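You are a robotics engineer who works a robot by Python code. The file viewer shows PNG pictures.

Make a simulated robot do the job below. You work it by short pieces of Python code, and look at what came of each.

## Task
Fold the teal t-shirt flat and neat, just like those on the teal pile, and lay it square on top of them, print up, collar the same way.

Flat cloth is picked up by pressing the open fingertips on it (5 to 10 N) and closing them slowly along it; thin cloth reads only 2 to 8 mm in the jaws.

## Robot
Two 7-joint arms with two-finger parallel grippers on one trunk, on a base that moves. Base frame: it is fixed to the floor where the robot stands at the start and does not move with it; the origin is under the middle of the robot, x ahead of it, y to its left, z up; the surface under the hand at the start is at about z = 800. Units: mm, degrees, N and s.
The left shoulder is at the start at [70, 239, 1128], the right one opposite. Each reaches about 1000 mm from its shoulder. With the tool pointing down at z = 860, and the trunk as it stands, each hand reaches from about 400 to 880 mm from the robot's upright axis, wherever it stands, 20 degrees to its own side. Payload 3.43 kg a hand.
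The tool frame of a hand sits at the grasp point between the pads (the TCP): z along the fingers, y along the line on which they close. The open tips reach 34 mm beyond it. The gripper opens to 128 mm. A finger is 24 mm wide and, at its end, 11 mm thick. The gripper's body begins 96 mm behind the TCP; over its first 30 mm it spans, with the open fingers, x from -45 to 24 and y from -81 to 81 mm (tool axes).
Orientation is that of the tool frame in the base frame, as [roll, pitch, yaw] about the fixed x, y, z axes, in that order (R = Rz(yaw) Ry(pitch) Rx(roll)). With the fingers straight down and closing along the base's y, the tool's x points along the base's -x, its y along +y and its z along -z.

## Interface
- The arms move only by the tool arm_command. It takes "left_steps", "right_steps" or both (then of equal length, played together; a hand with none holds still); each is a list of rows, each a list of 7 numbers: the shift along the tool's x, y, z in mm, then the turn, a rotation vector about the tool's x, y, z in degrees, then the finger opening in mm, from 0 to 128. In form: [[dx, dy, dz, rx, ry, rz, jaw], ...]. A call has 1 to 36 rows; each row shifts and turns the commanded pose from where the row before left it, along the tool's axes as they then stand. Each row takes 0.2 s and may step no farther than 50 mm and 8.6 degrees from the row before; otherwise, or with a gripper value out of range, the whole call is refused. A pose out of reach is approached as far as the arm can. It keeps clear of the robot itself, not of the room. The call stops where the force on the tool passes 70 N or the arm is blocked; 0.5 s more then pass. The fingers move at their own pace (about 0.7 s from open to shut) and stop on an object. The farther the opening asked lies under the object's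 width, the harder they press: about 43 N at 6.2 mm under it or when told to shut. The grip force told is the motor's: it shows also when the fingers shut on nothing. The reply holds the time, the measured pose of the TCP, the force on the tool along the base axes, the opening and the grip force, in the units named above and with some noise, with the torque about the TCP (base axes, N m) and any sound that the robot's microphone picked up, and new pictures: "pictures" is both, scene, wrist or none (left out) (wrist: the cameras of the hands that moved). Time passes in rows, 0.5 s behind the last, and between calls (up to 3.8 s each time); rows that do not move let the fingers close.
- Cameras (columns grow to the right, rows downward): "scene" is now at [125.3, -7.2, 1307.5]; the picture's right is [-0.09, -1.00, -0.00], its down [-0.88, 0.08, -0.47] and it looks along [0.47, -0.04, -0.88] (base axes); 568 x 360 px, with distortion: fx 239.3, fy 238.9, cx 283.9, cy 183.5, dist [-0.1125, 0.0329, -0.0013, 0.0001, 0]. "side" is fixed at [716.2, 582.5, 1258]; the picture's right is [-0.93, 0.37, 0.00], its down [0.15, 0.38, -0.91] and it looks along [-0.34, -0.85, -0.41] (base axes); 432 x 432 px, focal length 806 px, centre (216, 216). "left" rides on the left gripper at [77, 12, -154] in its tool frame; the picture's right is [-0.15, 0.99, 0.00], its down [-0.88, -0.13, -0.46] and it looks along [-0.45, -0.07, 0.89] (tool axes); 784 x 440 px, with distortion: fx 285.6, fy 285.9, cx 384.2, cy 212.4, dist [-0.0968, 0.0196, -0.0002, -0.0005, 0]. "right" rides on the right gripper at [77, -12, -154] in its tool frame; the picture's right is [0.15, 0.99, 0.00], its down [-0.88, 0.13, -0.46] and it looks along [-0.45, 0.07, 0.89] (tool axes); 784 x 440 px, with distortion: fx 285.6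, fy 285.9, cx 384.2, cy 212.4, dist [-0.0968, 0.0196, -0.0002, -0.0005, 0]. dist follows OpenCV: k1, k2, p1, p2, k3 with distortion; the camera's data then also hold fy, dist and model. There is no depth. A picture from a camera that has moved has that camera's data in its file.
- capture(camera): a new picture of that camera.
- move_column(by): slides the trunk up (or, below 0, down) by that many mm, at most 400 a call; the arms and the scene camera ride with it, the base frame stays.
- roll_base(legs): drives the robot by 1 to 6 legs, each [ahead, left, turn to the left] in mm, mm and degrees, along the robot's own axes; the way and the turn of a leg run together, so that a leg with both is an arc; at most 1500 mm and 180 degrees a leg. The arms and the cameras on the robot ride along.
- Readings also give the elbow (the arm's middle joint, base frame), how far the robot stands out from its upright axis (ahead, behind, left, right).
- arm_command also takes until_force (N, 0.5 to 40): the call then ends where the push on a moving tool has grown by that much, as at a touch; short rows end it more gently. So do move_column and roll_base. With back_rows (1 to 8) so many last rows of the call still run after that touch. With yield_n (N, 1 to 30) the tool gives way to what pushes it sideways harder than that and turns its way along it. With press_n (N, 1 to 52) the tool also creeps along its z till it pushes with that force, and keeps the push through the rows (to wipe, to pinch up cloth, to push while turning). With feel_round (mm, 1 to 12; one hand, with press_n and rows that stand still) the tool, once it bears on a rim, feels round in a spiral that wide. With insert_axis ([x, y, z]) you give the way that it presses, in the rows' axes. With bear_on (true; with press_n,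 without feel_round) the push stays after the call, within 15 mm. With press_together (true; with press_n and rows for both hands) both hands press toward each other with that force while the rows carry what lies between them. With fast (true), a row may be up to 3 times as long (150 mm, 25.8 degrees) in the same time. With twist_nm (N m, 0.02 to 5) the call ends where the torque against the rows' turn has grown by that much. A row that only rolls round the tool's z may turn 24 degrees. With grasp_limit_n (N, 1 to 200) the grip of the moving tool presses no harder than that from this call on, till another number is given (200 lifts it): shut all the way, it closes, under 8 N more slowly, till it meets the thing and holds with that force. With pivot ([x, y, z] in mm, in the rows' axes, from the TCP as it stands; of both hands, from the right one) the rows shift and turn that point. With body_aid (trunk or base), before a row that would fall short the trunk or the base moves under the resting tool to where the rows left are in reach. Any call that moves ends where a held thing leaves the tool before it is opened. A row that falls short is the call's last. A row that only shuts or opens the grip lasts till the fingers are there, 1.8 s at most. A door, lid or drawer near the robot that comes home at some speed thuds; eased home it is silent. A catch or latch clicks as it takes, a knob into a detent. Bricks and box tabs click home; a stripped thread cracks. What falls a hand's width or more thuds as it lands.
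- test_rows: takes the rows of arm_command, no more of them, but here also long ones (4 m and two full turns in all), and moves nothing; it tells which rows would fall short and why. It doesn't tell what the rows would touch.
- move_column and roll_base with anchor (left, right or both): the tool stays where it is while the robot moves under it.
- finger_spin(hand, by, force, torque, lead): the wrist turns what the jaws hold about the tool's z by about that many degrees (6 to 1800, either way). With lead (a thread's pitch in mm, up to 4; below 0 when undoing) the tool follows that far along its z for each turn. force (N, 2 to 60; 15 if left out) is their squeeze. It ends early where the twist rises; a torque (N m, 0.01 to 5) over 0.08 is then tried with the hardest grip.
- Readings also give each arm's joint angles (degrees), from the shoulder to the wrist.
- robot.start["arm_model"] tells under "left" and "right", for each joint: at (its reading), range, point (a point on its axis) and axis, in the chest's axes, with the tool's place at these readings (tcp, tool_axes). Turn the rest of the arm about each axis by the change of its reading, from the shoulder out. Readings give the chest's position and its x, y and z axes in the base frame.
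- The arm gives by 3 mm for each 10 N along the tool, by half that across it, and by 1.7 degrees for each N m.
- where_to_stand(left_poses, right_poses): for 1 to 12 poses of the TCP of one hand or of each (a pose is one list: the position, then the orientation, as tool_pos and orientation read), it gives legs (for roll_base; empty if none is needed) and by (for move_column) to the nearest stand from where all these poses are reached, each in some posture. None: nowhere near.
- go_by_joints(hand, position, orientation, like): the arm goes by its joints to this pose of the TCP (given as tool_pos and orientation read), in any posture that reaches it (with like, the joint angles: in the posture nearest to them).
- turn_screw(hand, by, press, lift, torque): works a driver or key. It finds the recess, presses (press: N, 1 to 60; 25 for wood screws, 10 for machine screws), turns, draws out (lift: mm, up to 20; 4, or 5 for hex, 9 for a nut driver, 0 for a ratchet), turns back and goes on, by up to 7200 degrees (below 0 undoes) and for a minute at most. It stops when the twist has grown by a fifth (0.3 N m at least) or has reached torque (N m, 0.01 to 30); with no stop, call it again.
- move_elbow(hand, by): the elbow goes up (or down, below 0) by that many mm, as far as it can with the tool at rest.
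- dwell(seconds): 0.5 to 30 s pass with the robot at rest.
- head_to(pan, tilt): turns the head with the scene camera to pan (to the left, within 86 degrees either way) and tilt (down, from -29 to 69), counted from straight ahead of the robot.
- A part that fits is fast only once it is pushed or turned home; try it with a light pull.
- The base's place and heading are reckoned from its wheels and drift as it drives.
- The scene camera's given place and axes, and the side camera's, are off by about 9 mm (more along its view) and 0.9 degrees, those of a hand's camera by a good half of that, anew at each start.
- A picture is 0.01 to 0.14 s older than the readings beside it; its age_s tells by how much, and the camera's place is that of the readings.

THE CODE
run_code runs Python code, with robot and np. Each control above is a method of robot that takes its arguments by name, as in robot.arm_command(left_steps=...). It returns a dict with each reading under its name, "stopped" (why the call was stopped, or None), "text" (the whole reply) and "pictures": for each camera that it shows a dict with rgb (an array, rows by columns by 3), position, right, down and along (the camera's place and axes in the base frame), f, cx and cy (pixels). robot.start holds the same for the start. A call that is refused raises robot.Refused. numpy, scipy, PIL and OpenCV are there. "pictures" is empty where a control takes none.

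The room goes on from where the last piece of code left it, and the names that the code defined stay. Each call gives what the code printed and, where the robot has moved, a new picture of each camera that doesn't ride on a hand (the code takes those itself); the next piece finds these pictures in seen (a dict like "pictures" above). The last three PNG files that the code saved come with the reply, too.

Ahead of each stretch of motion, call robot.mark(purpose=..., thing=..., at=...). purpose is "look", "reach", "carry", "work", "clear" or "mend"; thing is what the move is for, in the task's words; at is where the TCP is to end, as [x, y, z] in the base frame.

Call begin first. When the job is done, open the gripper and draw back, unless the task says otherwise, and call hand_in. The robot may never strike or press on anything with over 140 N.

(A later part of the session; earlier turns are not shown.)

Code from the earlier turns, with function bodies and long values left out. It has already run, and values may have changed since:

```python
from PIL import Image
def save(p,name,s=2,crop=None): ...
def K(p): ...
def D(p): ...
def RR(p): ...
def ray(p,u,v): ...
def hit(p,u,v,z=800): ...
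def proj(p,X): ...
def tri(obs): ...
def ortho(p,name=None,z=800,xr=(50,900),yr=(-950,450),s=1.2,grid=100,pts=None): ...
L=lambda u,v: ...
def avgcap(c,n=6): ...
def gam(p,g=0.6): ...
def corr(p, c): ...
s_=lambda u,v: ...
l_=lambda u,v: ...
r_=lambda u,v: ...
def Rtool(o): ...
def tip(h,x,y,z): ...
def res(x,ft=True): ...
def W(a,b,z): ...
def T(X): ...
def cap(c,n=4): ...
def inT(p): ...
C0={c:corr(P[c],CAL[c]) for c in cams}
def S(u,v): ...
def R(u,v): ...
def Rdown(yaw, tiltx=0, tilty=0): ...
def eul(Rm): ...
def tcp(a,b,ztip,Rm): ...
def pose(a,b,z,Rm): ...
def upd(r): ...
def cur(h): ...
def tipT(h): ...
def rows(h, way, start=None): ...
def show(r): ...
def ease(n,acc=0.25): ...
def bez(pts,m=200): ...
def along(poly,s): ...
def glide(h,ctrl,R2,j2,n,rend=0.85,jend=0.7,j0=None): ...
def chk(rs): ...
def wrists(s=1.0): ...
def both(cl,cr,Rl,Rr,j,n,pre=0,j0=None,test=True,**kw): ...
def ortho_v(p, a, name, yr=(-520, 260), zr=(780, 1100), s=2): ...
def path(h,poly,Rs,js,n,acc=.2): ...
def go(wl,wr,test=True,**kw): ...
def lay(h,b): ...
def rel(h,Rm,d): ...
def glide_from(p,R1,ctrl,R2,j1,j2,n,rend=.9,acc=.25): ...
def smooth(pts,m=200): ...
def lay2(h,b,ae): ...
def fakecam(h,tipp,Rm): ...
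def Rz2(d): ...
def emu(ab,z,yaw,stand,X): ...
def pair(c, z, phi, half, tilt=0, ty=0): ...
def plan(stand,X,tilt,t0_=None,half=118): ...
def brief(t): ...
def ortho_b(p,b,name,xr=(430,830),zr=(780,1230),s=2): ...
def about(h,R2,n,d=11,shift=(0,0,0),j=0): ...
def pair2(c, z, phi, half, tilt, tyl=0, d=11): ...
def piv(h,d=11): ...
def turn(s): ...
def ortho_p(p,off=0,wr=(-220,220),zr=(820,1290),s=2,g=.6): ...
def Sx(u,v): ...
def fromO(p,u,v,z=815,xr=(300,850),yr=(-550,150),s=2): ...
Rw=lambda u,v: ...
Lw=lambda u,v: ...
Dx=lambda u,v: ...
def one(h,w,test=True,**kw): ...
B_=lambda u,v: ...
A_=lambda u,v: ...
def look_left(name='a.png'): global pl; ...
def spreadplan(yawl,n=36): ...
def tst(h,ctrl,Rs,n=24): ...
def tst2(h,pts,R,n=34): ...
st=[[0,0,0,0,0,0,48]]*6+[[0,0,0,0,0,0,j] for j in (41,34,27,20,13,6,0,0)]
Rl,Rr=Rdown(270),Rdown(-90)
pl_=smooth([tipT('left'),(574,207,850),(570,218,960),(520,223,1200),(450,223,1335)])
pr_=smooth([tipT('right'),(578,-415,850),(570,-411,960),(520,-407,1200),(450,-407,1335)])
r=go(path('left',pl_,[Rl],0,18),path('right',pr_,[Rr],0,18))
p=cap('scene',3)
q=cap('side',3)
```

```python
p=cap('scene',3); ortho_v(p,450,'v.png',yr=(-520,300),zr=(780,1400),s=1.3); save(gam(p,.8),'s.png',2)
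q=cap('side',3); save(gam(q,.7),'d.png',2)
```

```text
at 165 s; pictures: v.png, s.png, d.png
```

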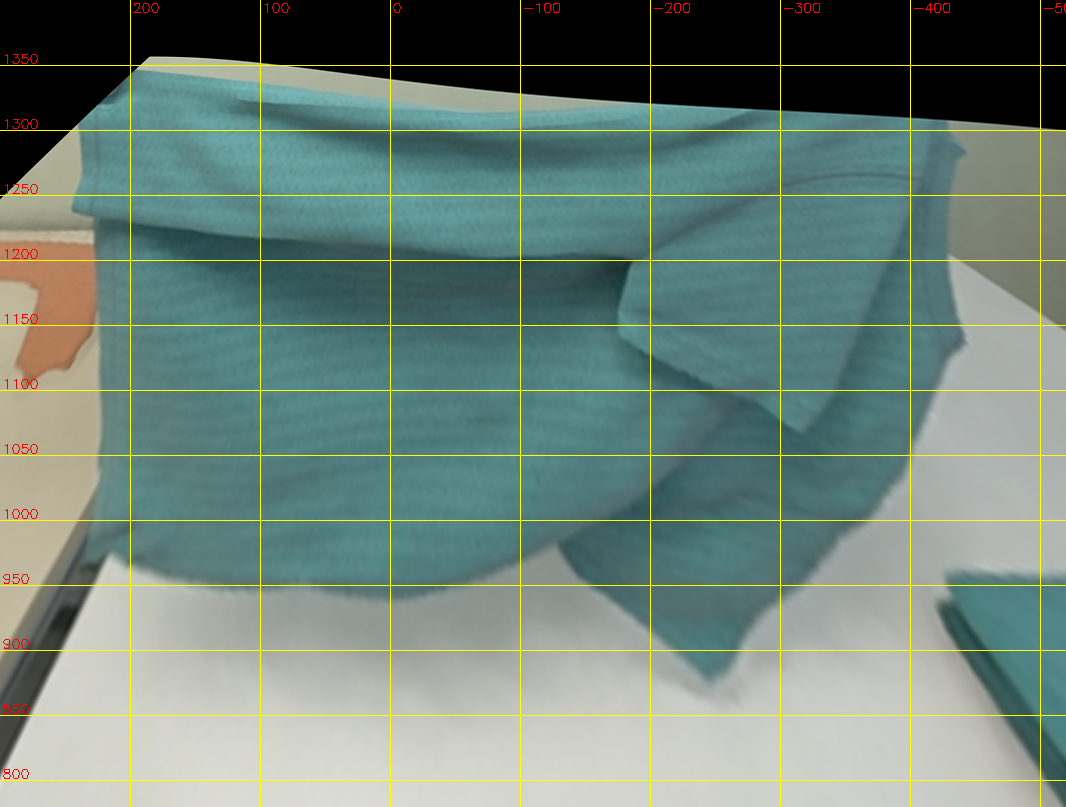

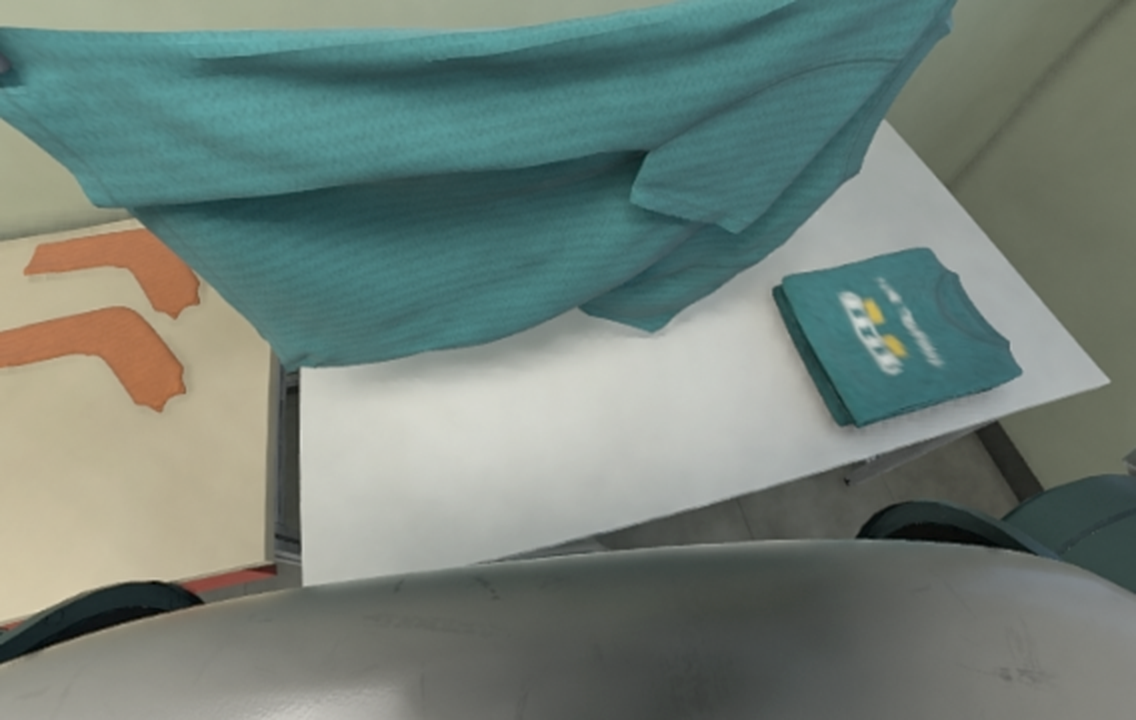

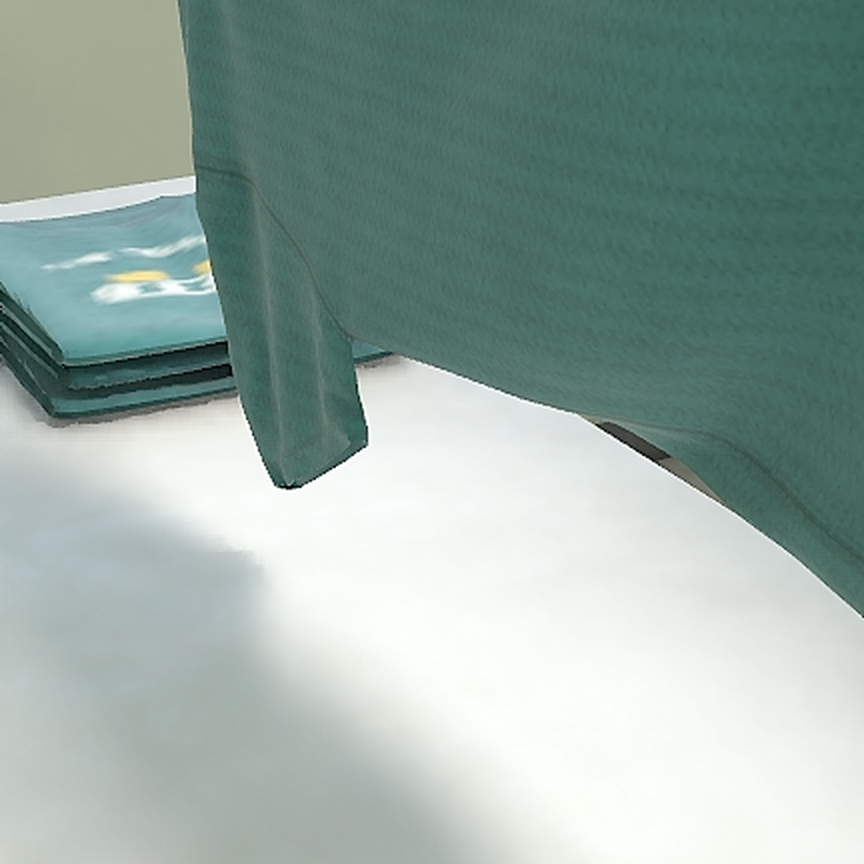

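```python
print(T(tri([(p,655/2,333/2),(q,288/2,489/2)])[0]),T(tri([(p,581/2,308/2),(q,367/2,441/2)])[0]))
robot.mark(purpose='mend',thing='teal t-shirt',at=[float(v) for v in tcp(455,-412,1318,Rr)])
r=both([(455,229,1318)],[(455,-412,1318)],Rl,Rr,0,4,j0=0)
p=cap('scene',3); ortho_v(p,455,'v.png',yr=(-520,300),zr=(780,1400),s=1.3)
q=cap('side',3); save(gam(q,.7),'d.png',2)
```

```text
[ 464.3 -262.2  847. ] [ 478.  -142.7  930.2]
(4, np.float64(5.4), np.float64(0.1)) (4, np.float64(5.1), np.float64(0.1))
t 166.4 stopped None
left tip [ 454.5  228.1 1318.3] ori [-179.8, -0.1, 98.2] F [0.1, -1.9, -0.8] w 3.4 42.7 q [145.2, 53.7, -107.8, 116.7, -49.4, 100.9, 160.1] elb [237.0, 566.0, 1505.0]
right tip [ 454.3 -411.1 1318.1] ori [179.9, 0.0, 98.3] F [-0.3, 1.3, -0.3] w 3.1 42.8 q [136.2, 53.1, -105.6, 101.2, -59.1, 106.0, -49.6] elb [272.0, -563.0, 1480.0]
[4.2, -0.1, 1282.1] [1.9, -0.6, -0.1] [580.0, 300.0, 640.0, 640.0]
at 167 s; pictures: scene, side, v.png, d.png
```

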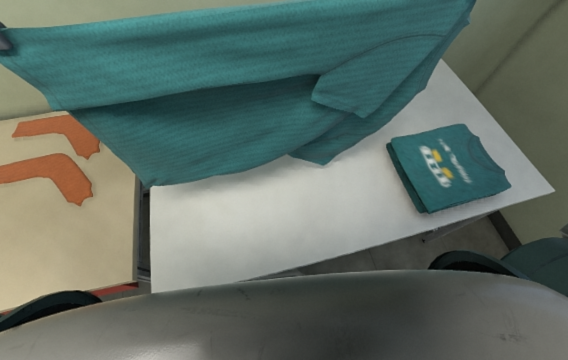

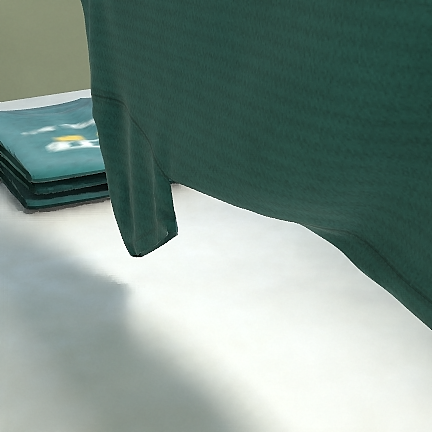

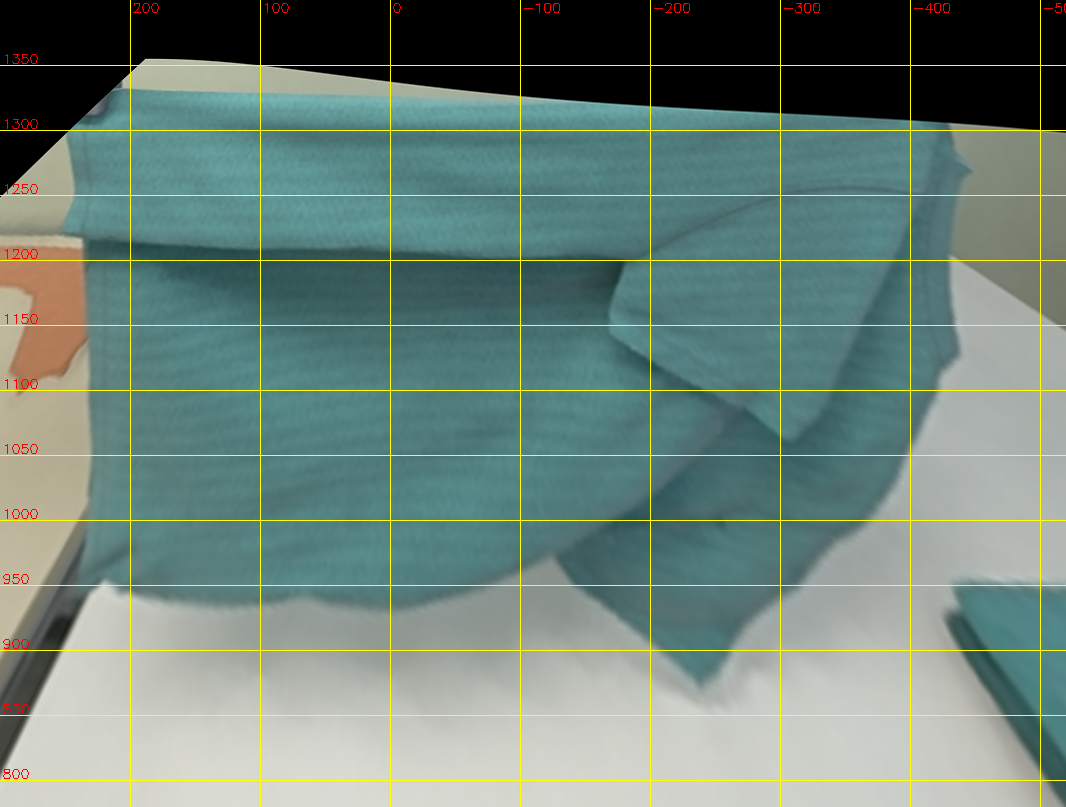

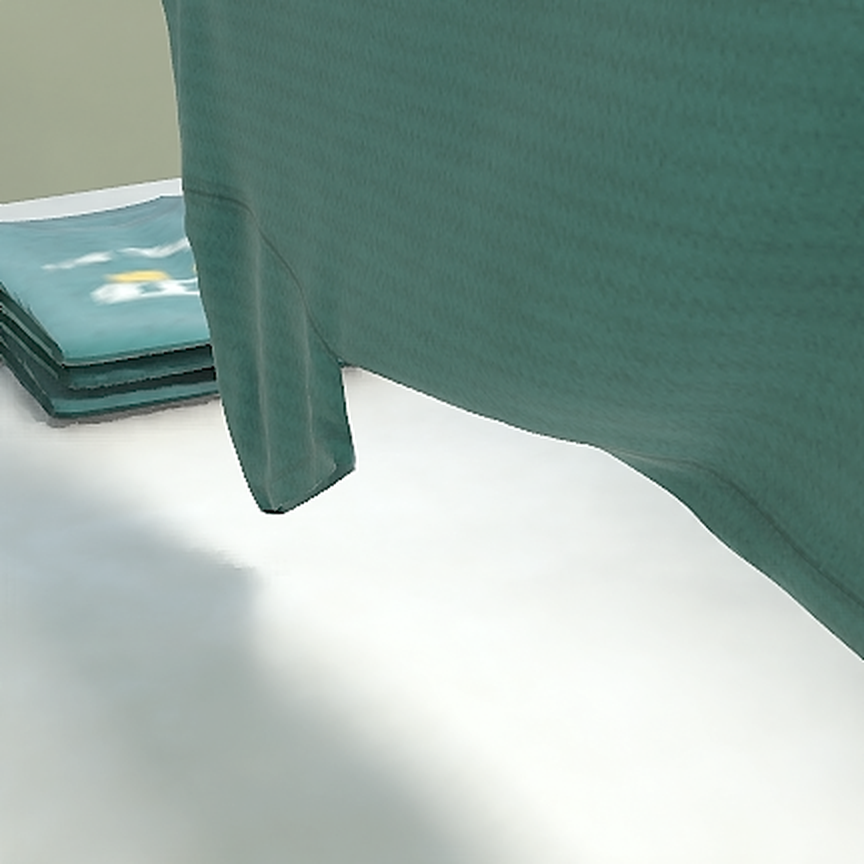

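```python
robot.mark(purpose='mend',thing='teal t-shirt',at=[float(v) for v in tcp(742,-412,1068,Rr)])
r=both([(742,228,1068)],[(742,-412,1068)],Rl,Rr,0,16,j0=0)
p=cap('scene',3); ortho(inT(gam(p,.75)),'o.png',z=805,xr=(380,980),yr=(-560,320),s=1.3,grid=50)
q=cap('side',3); save(gam(q,.7),'d.png',2)
pl,pr=wrists()
```

```text
(16, np.float64(31.8), np.float64(0.0)) (16, np.float64(31.8), np.float64(0.0))
t 171.2 stopped None
left tip [ 742.2  229.4 1069. ] ori [-179.9, -0.1, 98.2] F [0.1, -1.4, 0.0] w 3.4 42.4 q [109.8, 40.0, -115.8, 78.8, -72.7, 80.7, 132.2] elb [401.0, 493.0, 1387.0]
right tip [ 742.3 -413.  1067.1] ori [180.0, -0.1, 98.2] F [-0.3, 1.4, -0.8] w 3.1 42.3 q [102.1, 25.8, -110.1, 50.0, -72.2, 85.7, -76.6] elb [462.0, -399.0, 1355.0]
[6.7, 0.3, 1282.6] [1.9, -0.6, -0.1] [860.0, 300.0, 580.0, 480.0]
at 171 s; pictures: scene, side, o.png, d.png, w.png
```

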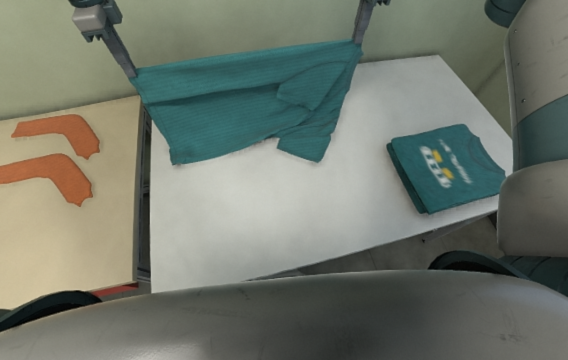

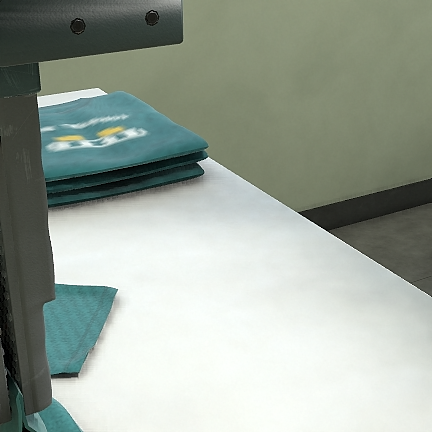

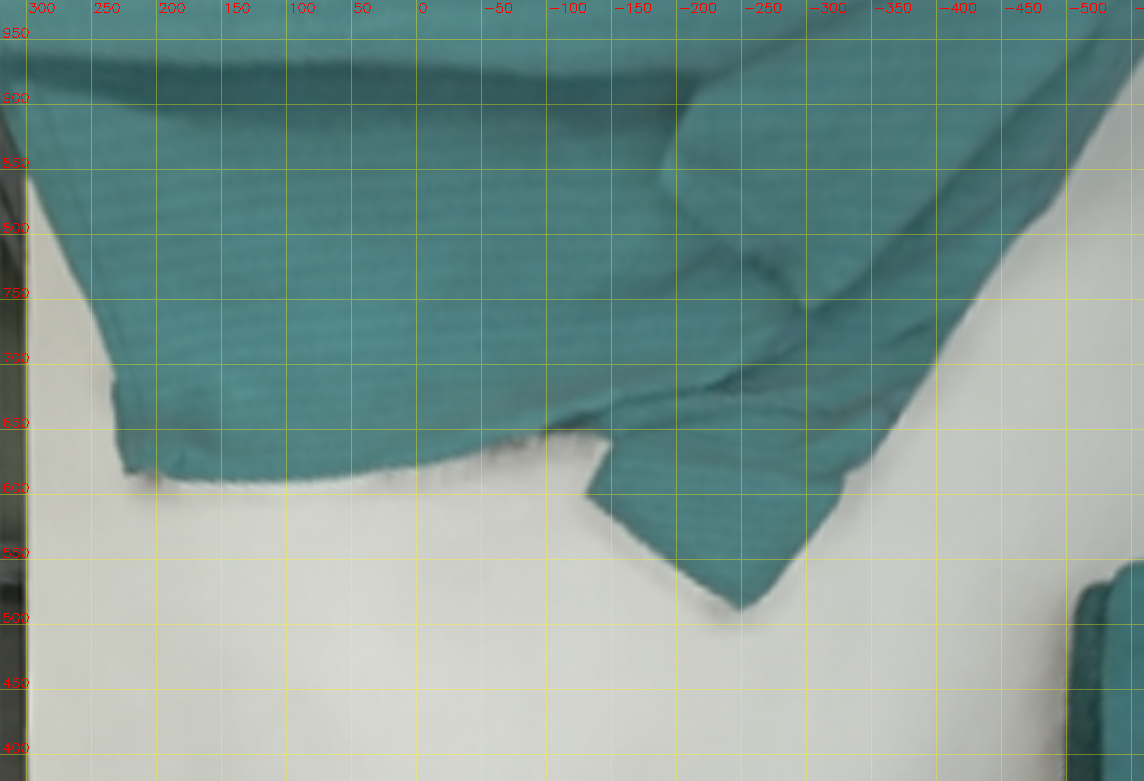

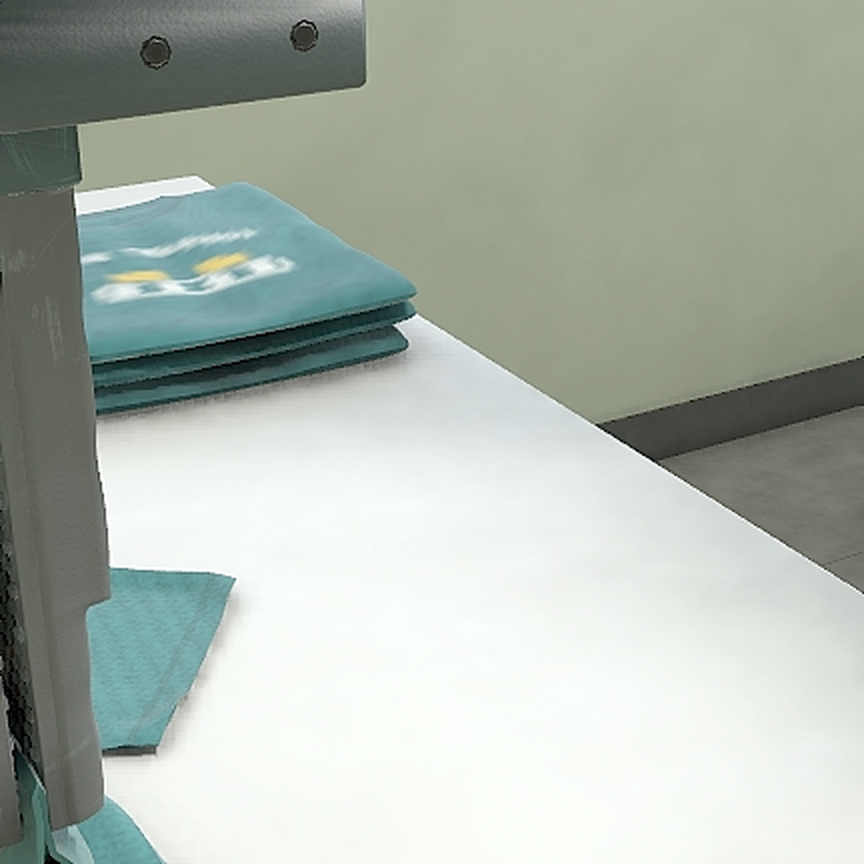

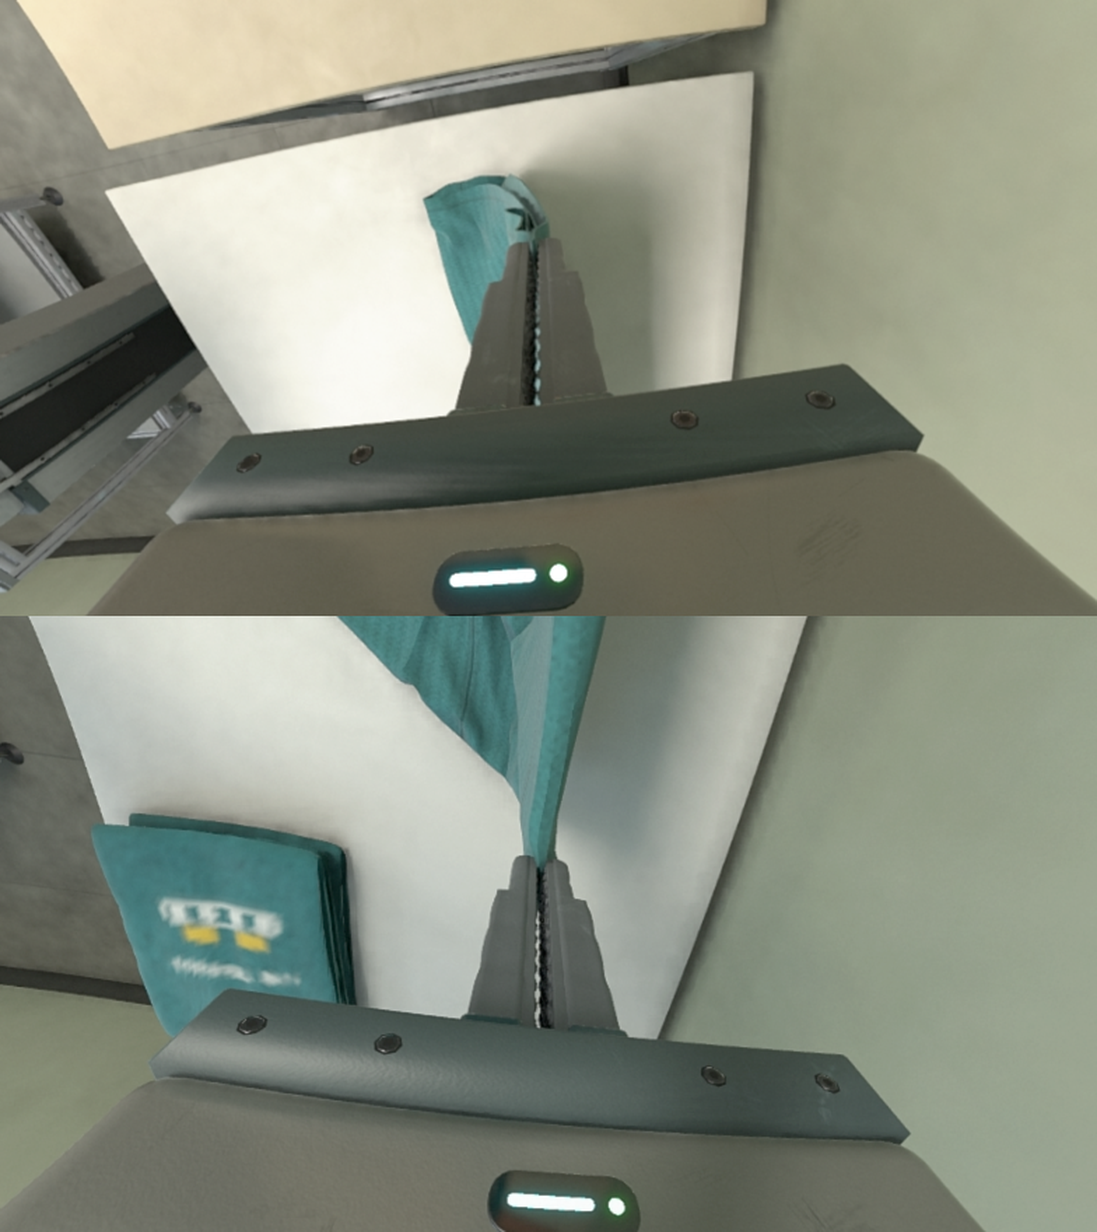

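```python
robot.mark(purpose='mend',thing='teal t-shirt',at=[float(v) for v in tcp(470,-421,1335,Rr)])
r=both([(640,242,1200),(470,239,1335)],[(640,-424,1200),(470,-421,1335)],Rl,Rr,0,14,j0=0)
p=cap('scene',3); ortho_v(p,470,'v.png',yr=(-520,300),zr=(780,1400),s=1.3)
q=cap('side',3); save(gam(q,.7),'d.png',2)
pl,pr=wrists()
```

```text
(14, np.float64(36.4), np.float64(0.0)) (14, np.float64(36.5), np.float64(0.0))
t 174.4 stopped None
left tip [ 468.7  238.6 1334.3] ori [179.9, 0.1, 98.3] F [1.4, -3.1, -1.4] w 3.4 43.2 q [145.8, 53.6, -108.3, 112.9, -50.0, 103.0, 157.0] elb [235.0, 566.0, 1508.0]
right tip [ 469.8 -420.3 1335.4] ori [180.0, -0.2, 98.2] F [-0.2, 3.4, -1.0] w 3.1 43.0 q [139.1, 50.8, -110.1, 95.9, -58.1, 105.7, -54.1] elb [271.0, -552.0, 1499.0]
[4.2, 0.0, 1282.9] [1.9, -0.6, -0.1] [590.0, 300.0, 650.0, 640.0]
at 175 s; pictures: scene, side, v.png, d.png, w.png
```

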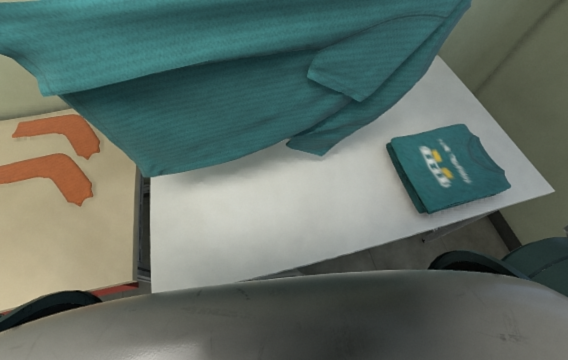

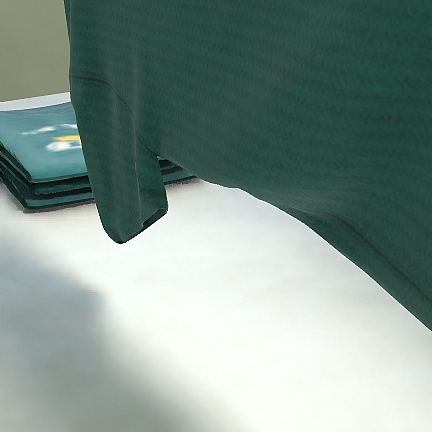

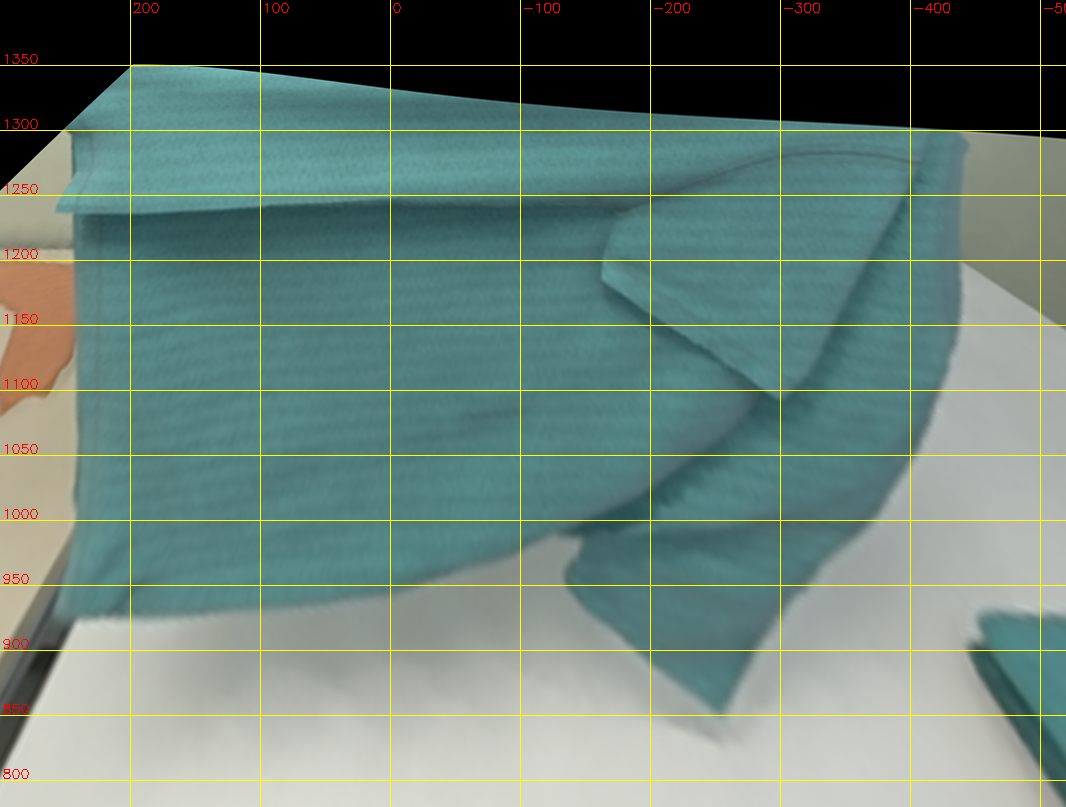

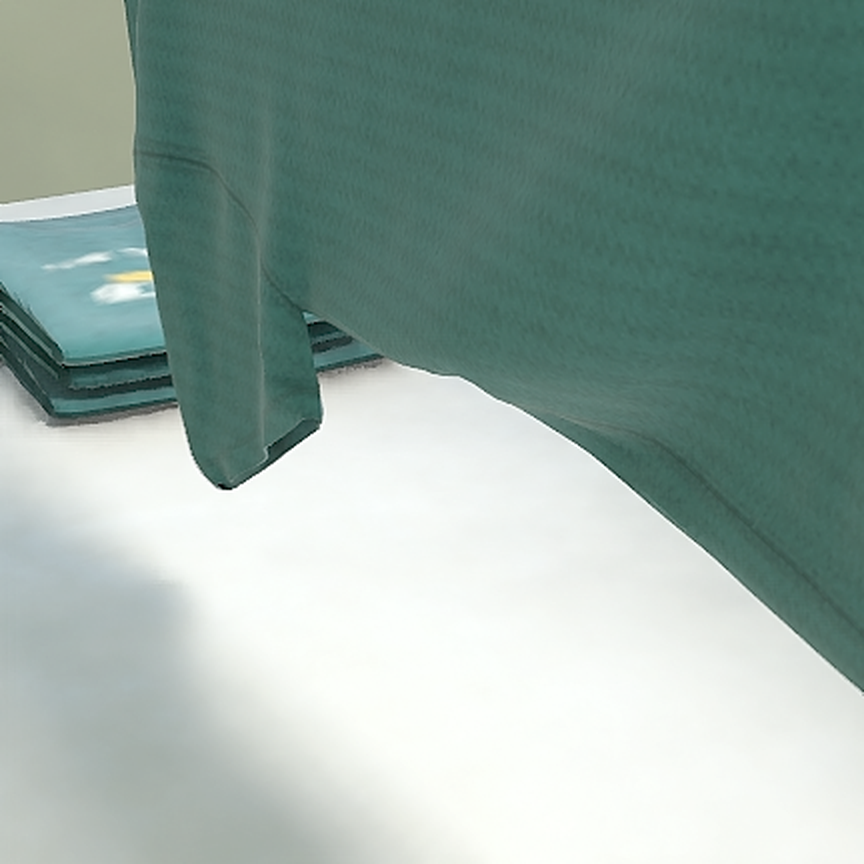

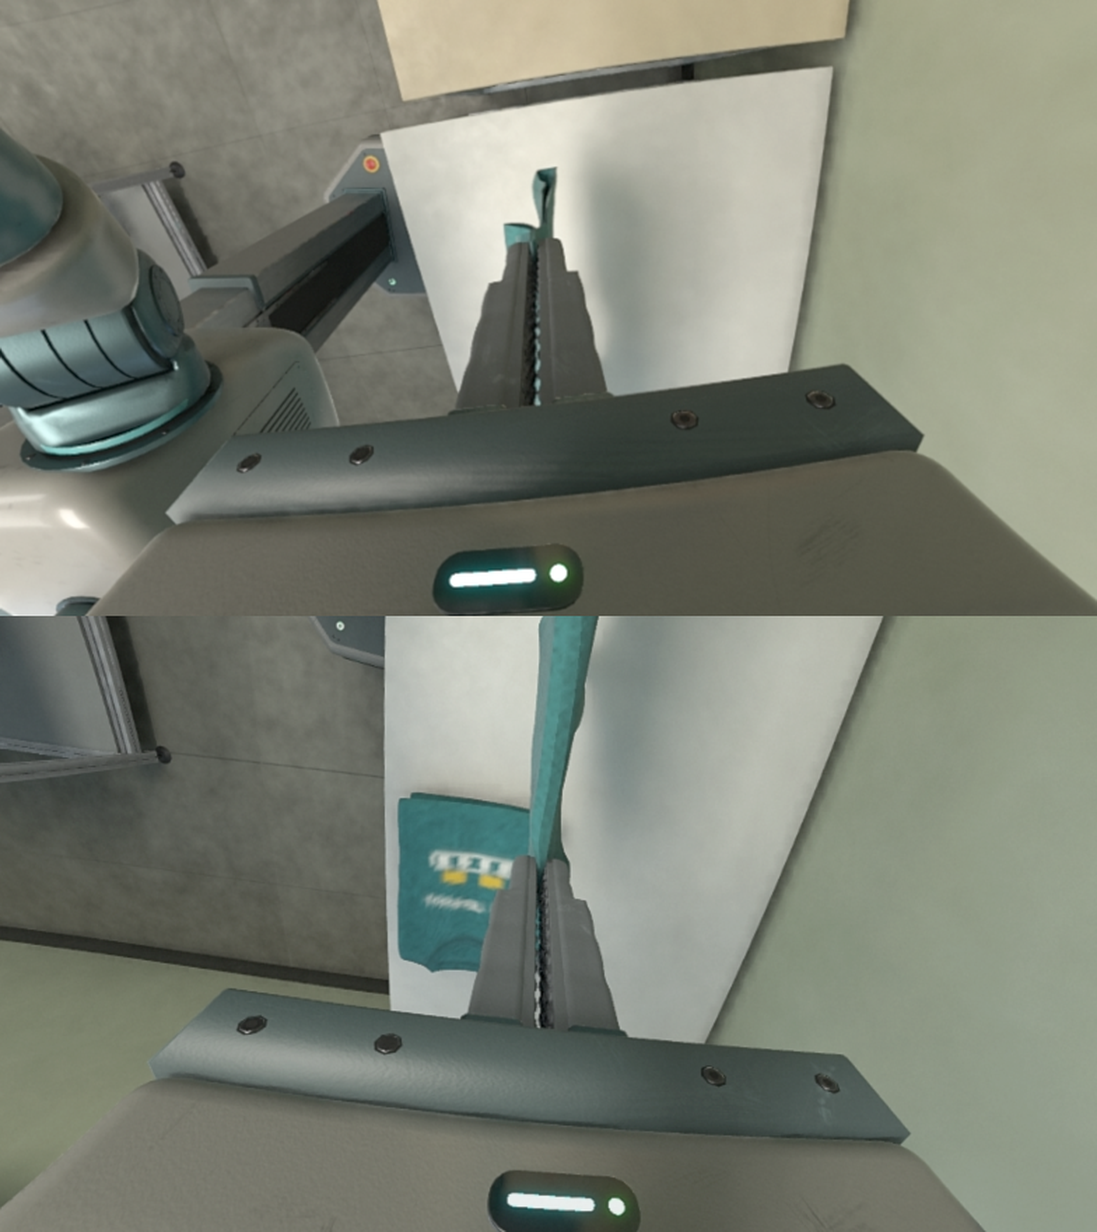

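```python
robot.mark(purpose='mend',thing='teal t-shirt',at=[float(v) for v in tcp(462,-424,1322,Rr)])
r=both([(462,199,1322)],[(462,-424,1322)],Rl,Rr,0,4,j0=0)
p=cap('scene',3); ortho_v(p,462,'v.png',yr=(-520,300),zr=(780,1400),s=1.3)
q=cap('side',3); save(gam(q,.7),'d.png',2)
```

```text
(4, np.float64(14.0), np.float64(0.1)) (4, np.float64(5.3), np.float64(0.1))
t 177.3 stopped None
left tip [ 462.2  198.9 1322. ] ori [179.9, -0.1, 98.3] F [-0.1, 0.0, -1.1] w 3.4 42.6 q [144.2, 49.7, -107.5, 115.3, -49.0, 98.6, 161.6] elb [254.0, 546.0, 1522.0]
right tip [ 462.3 -424.  1322.1] ori [180.0, 0.0, 98.2] F [0.1, 1.0, -0.5] w 3.1 42.6 q [138.7, 52.5, -110.2, 98.5, -58.8, 105.0, -53.2] elb [267.0, -561.0, 1490.0]
[4.1, -0.3, 1283.0] [1.9, -0.6, -0.1] [590.0, 300.0, 620.0, 640.0]
at 178 s; pictures: scene, side, v.png, d.png
```

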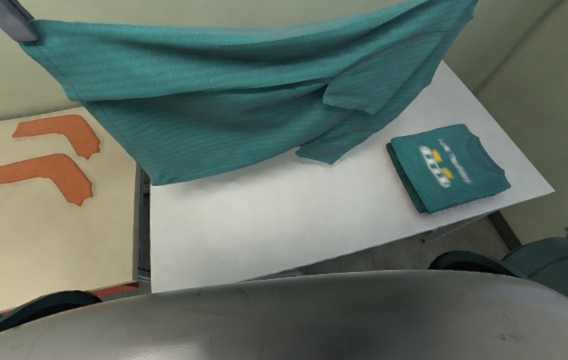

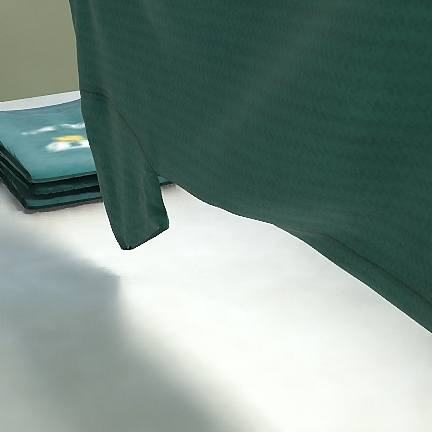

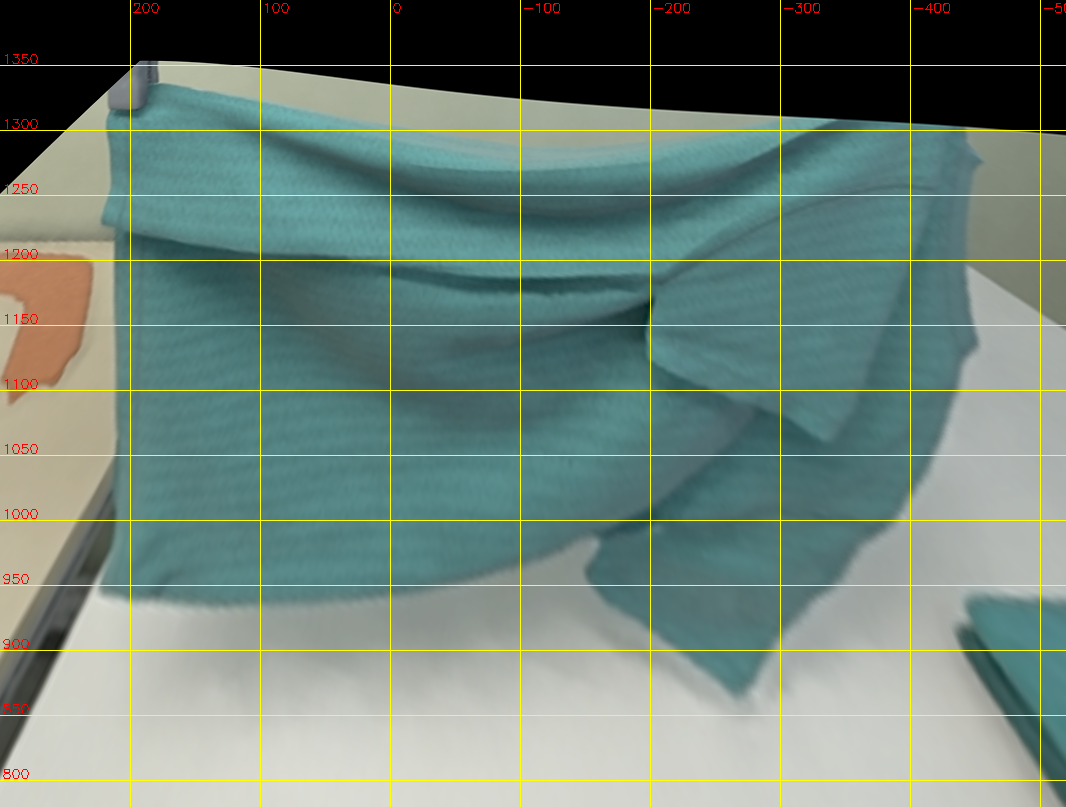

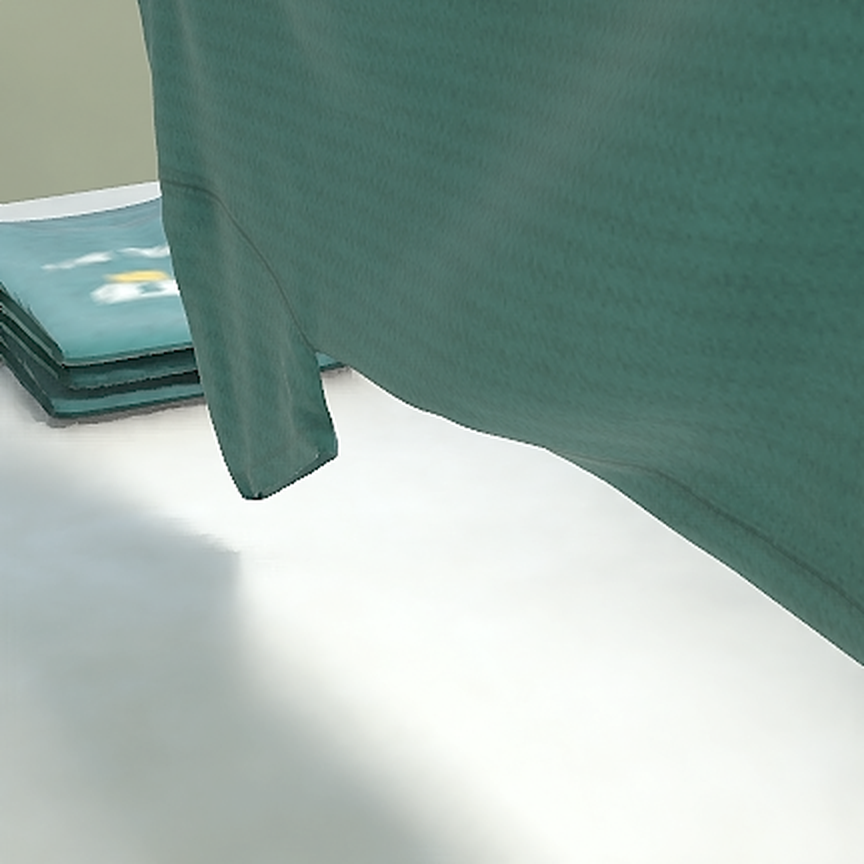

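```python
p=cap('scene',12); q=cap('side',6)
def stretch(pp,crop,s,lo=None,hi=None):
    im=pp['rgb'][crop[1]:crop[3],crop[0]:crop[2]].astype(float)
    g=im[...,1]; lo=np.percentile(g,1) if lo is None else lo; hi=np.percentile(g,70) if hi is None else hi
    g=np.clip((g-lo)/(hi-lo)*220,0,255).astype(np.uint8)
    return Image.fromarray(g).resize((int(g.shape[1]*s),int(g.shape[0]*s)),Image.BICUBIC)
stretch(p,(230,70,420,180),6).save('z1.png')
stretch(q,(60,40,432,340),3,hi=90).save('z2.png')
print(C0.keys())
ortho(inT(C0['scene']),'z3.png',z=804,xr=(180,1000),yr=(-560,320),s=1.1)
```

```text
dict_keys(['scene', 'left', 'right', 'side'])
at 178 s; pictures: z1.png, z2.png, z3.png
```

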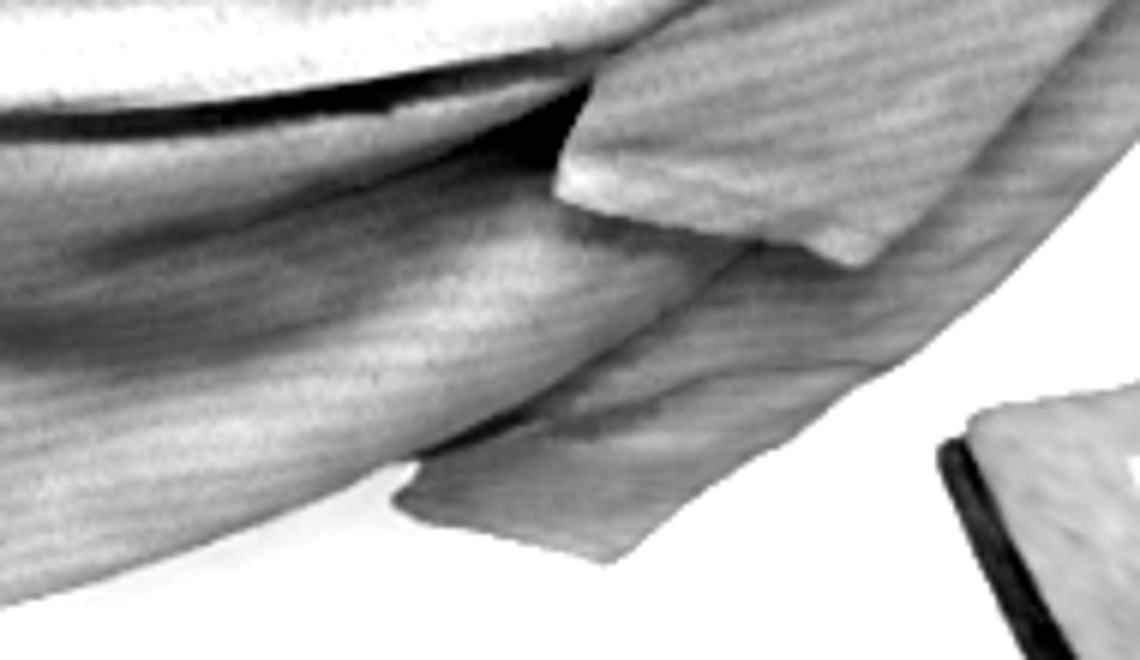

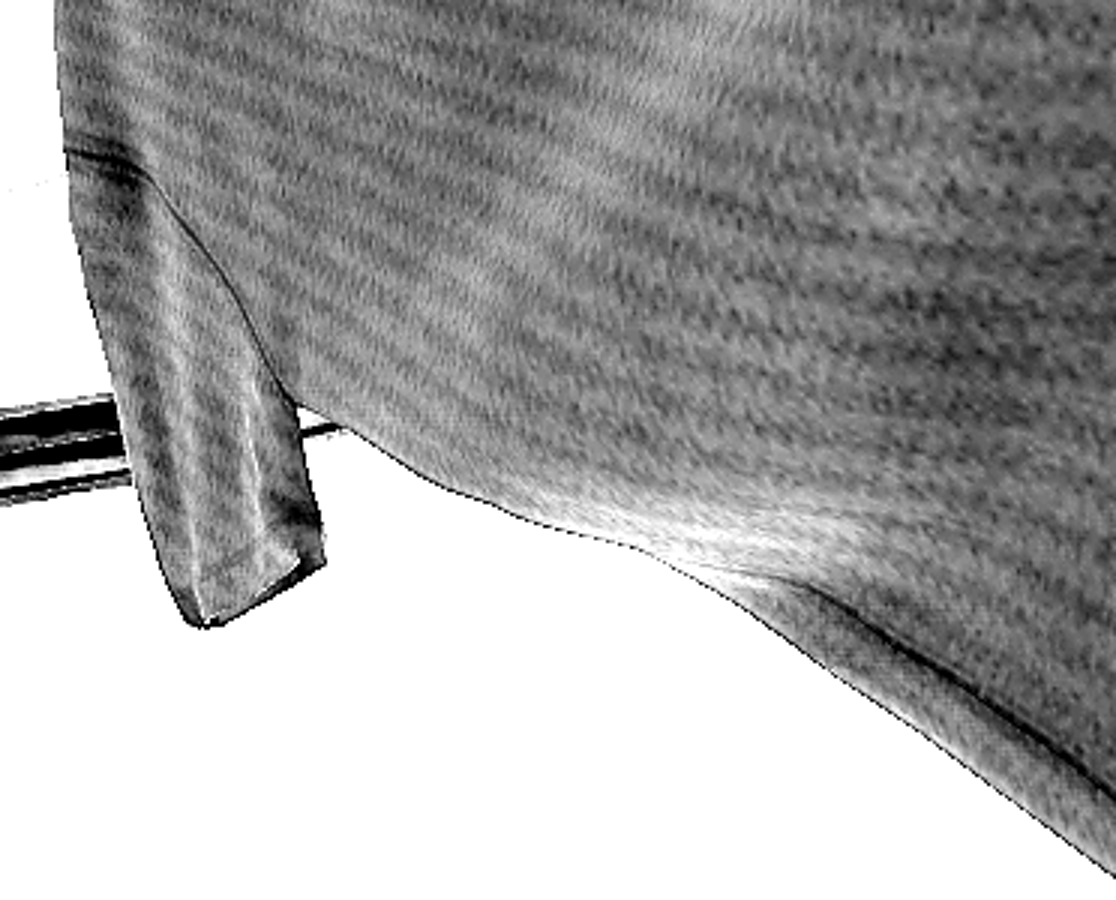

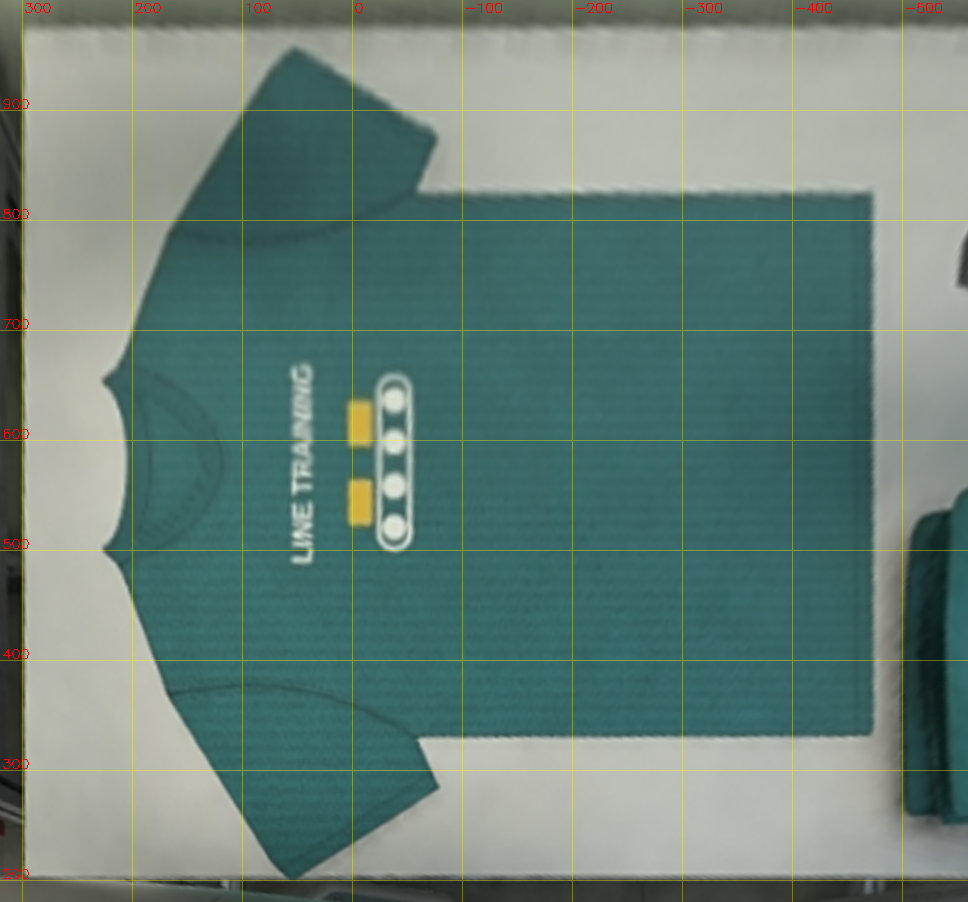

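```python
robot.mark(purpose='mend',thing='teal t-shirt',at=[float(v) for v in tcp(742,-392,1068,Rr)])
pl_=smooth([tipT('left'),(480,205,1295),(545,224,1240),(612,241,1185),(680,243,1125),(742,241,1068)])
pr_=smooth([tipT('right'),(480,-426,1295),(545,-408,1240),(612,-392,1185),(680,-390,1125),(742,-392,1068)])
r=go(path('left',pl_,[Rl],0,17),path('right',pr_,[Rr],0,17))
p=cap('scene',6); ortho(inT(gam(p,.75)),'o.png',z=805,xr=(380,980),yr=(-560,320),s=1.3,grid=50)
pl,pr=wrists()
```

```text
(17, np.float64(28.2), np.float64(0.0)) (17, np.float64(28.2), np.float64(0.0))
t 181.6 stopped None
left tip [ 742.1  241.2 1068.1] ori [-180.0, 0.0, 98.3] F [-0.1, -0.8, -0.7] w 3.4 43.4 q [110.2, 41.1, -116.6, 79.0, -72.7, 80.3, 131.3] elb [396.0, 499.0, 1388.0]
right tip [ 741.4 -393.7 1067.5] ori [180.0, 0.0, 98.2] F [-0.2, 0.8, -0.1] w 3.1 42.9 q [103.3, 24.9, -112.7, 52.2, -70.1, 84.1, -74.3] elb [463.0, -393.0, 1364.0]
[6.7, 0.5, 1282.9] [1.9, -0.6, -0.1] [860.0, 300.0, 580.0, 480.0]
at 182 s; pictures: scene, side, o.png, w.png
```

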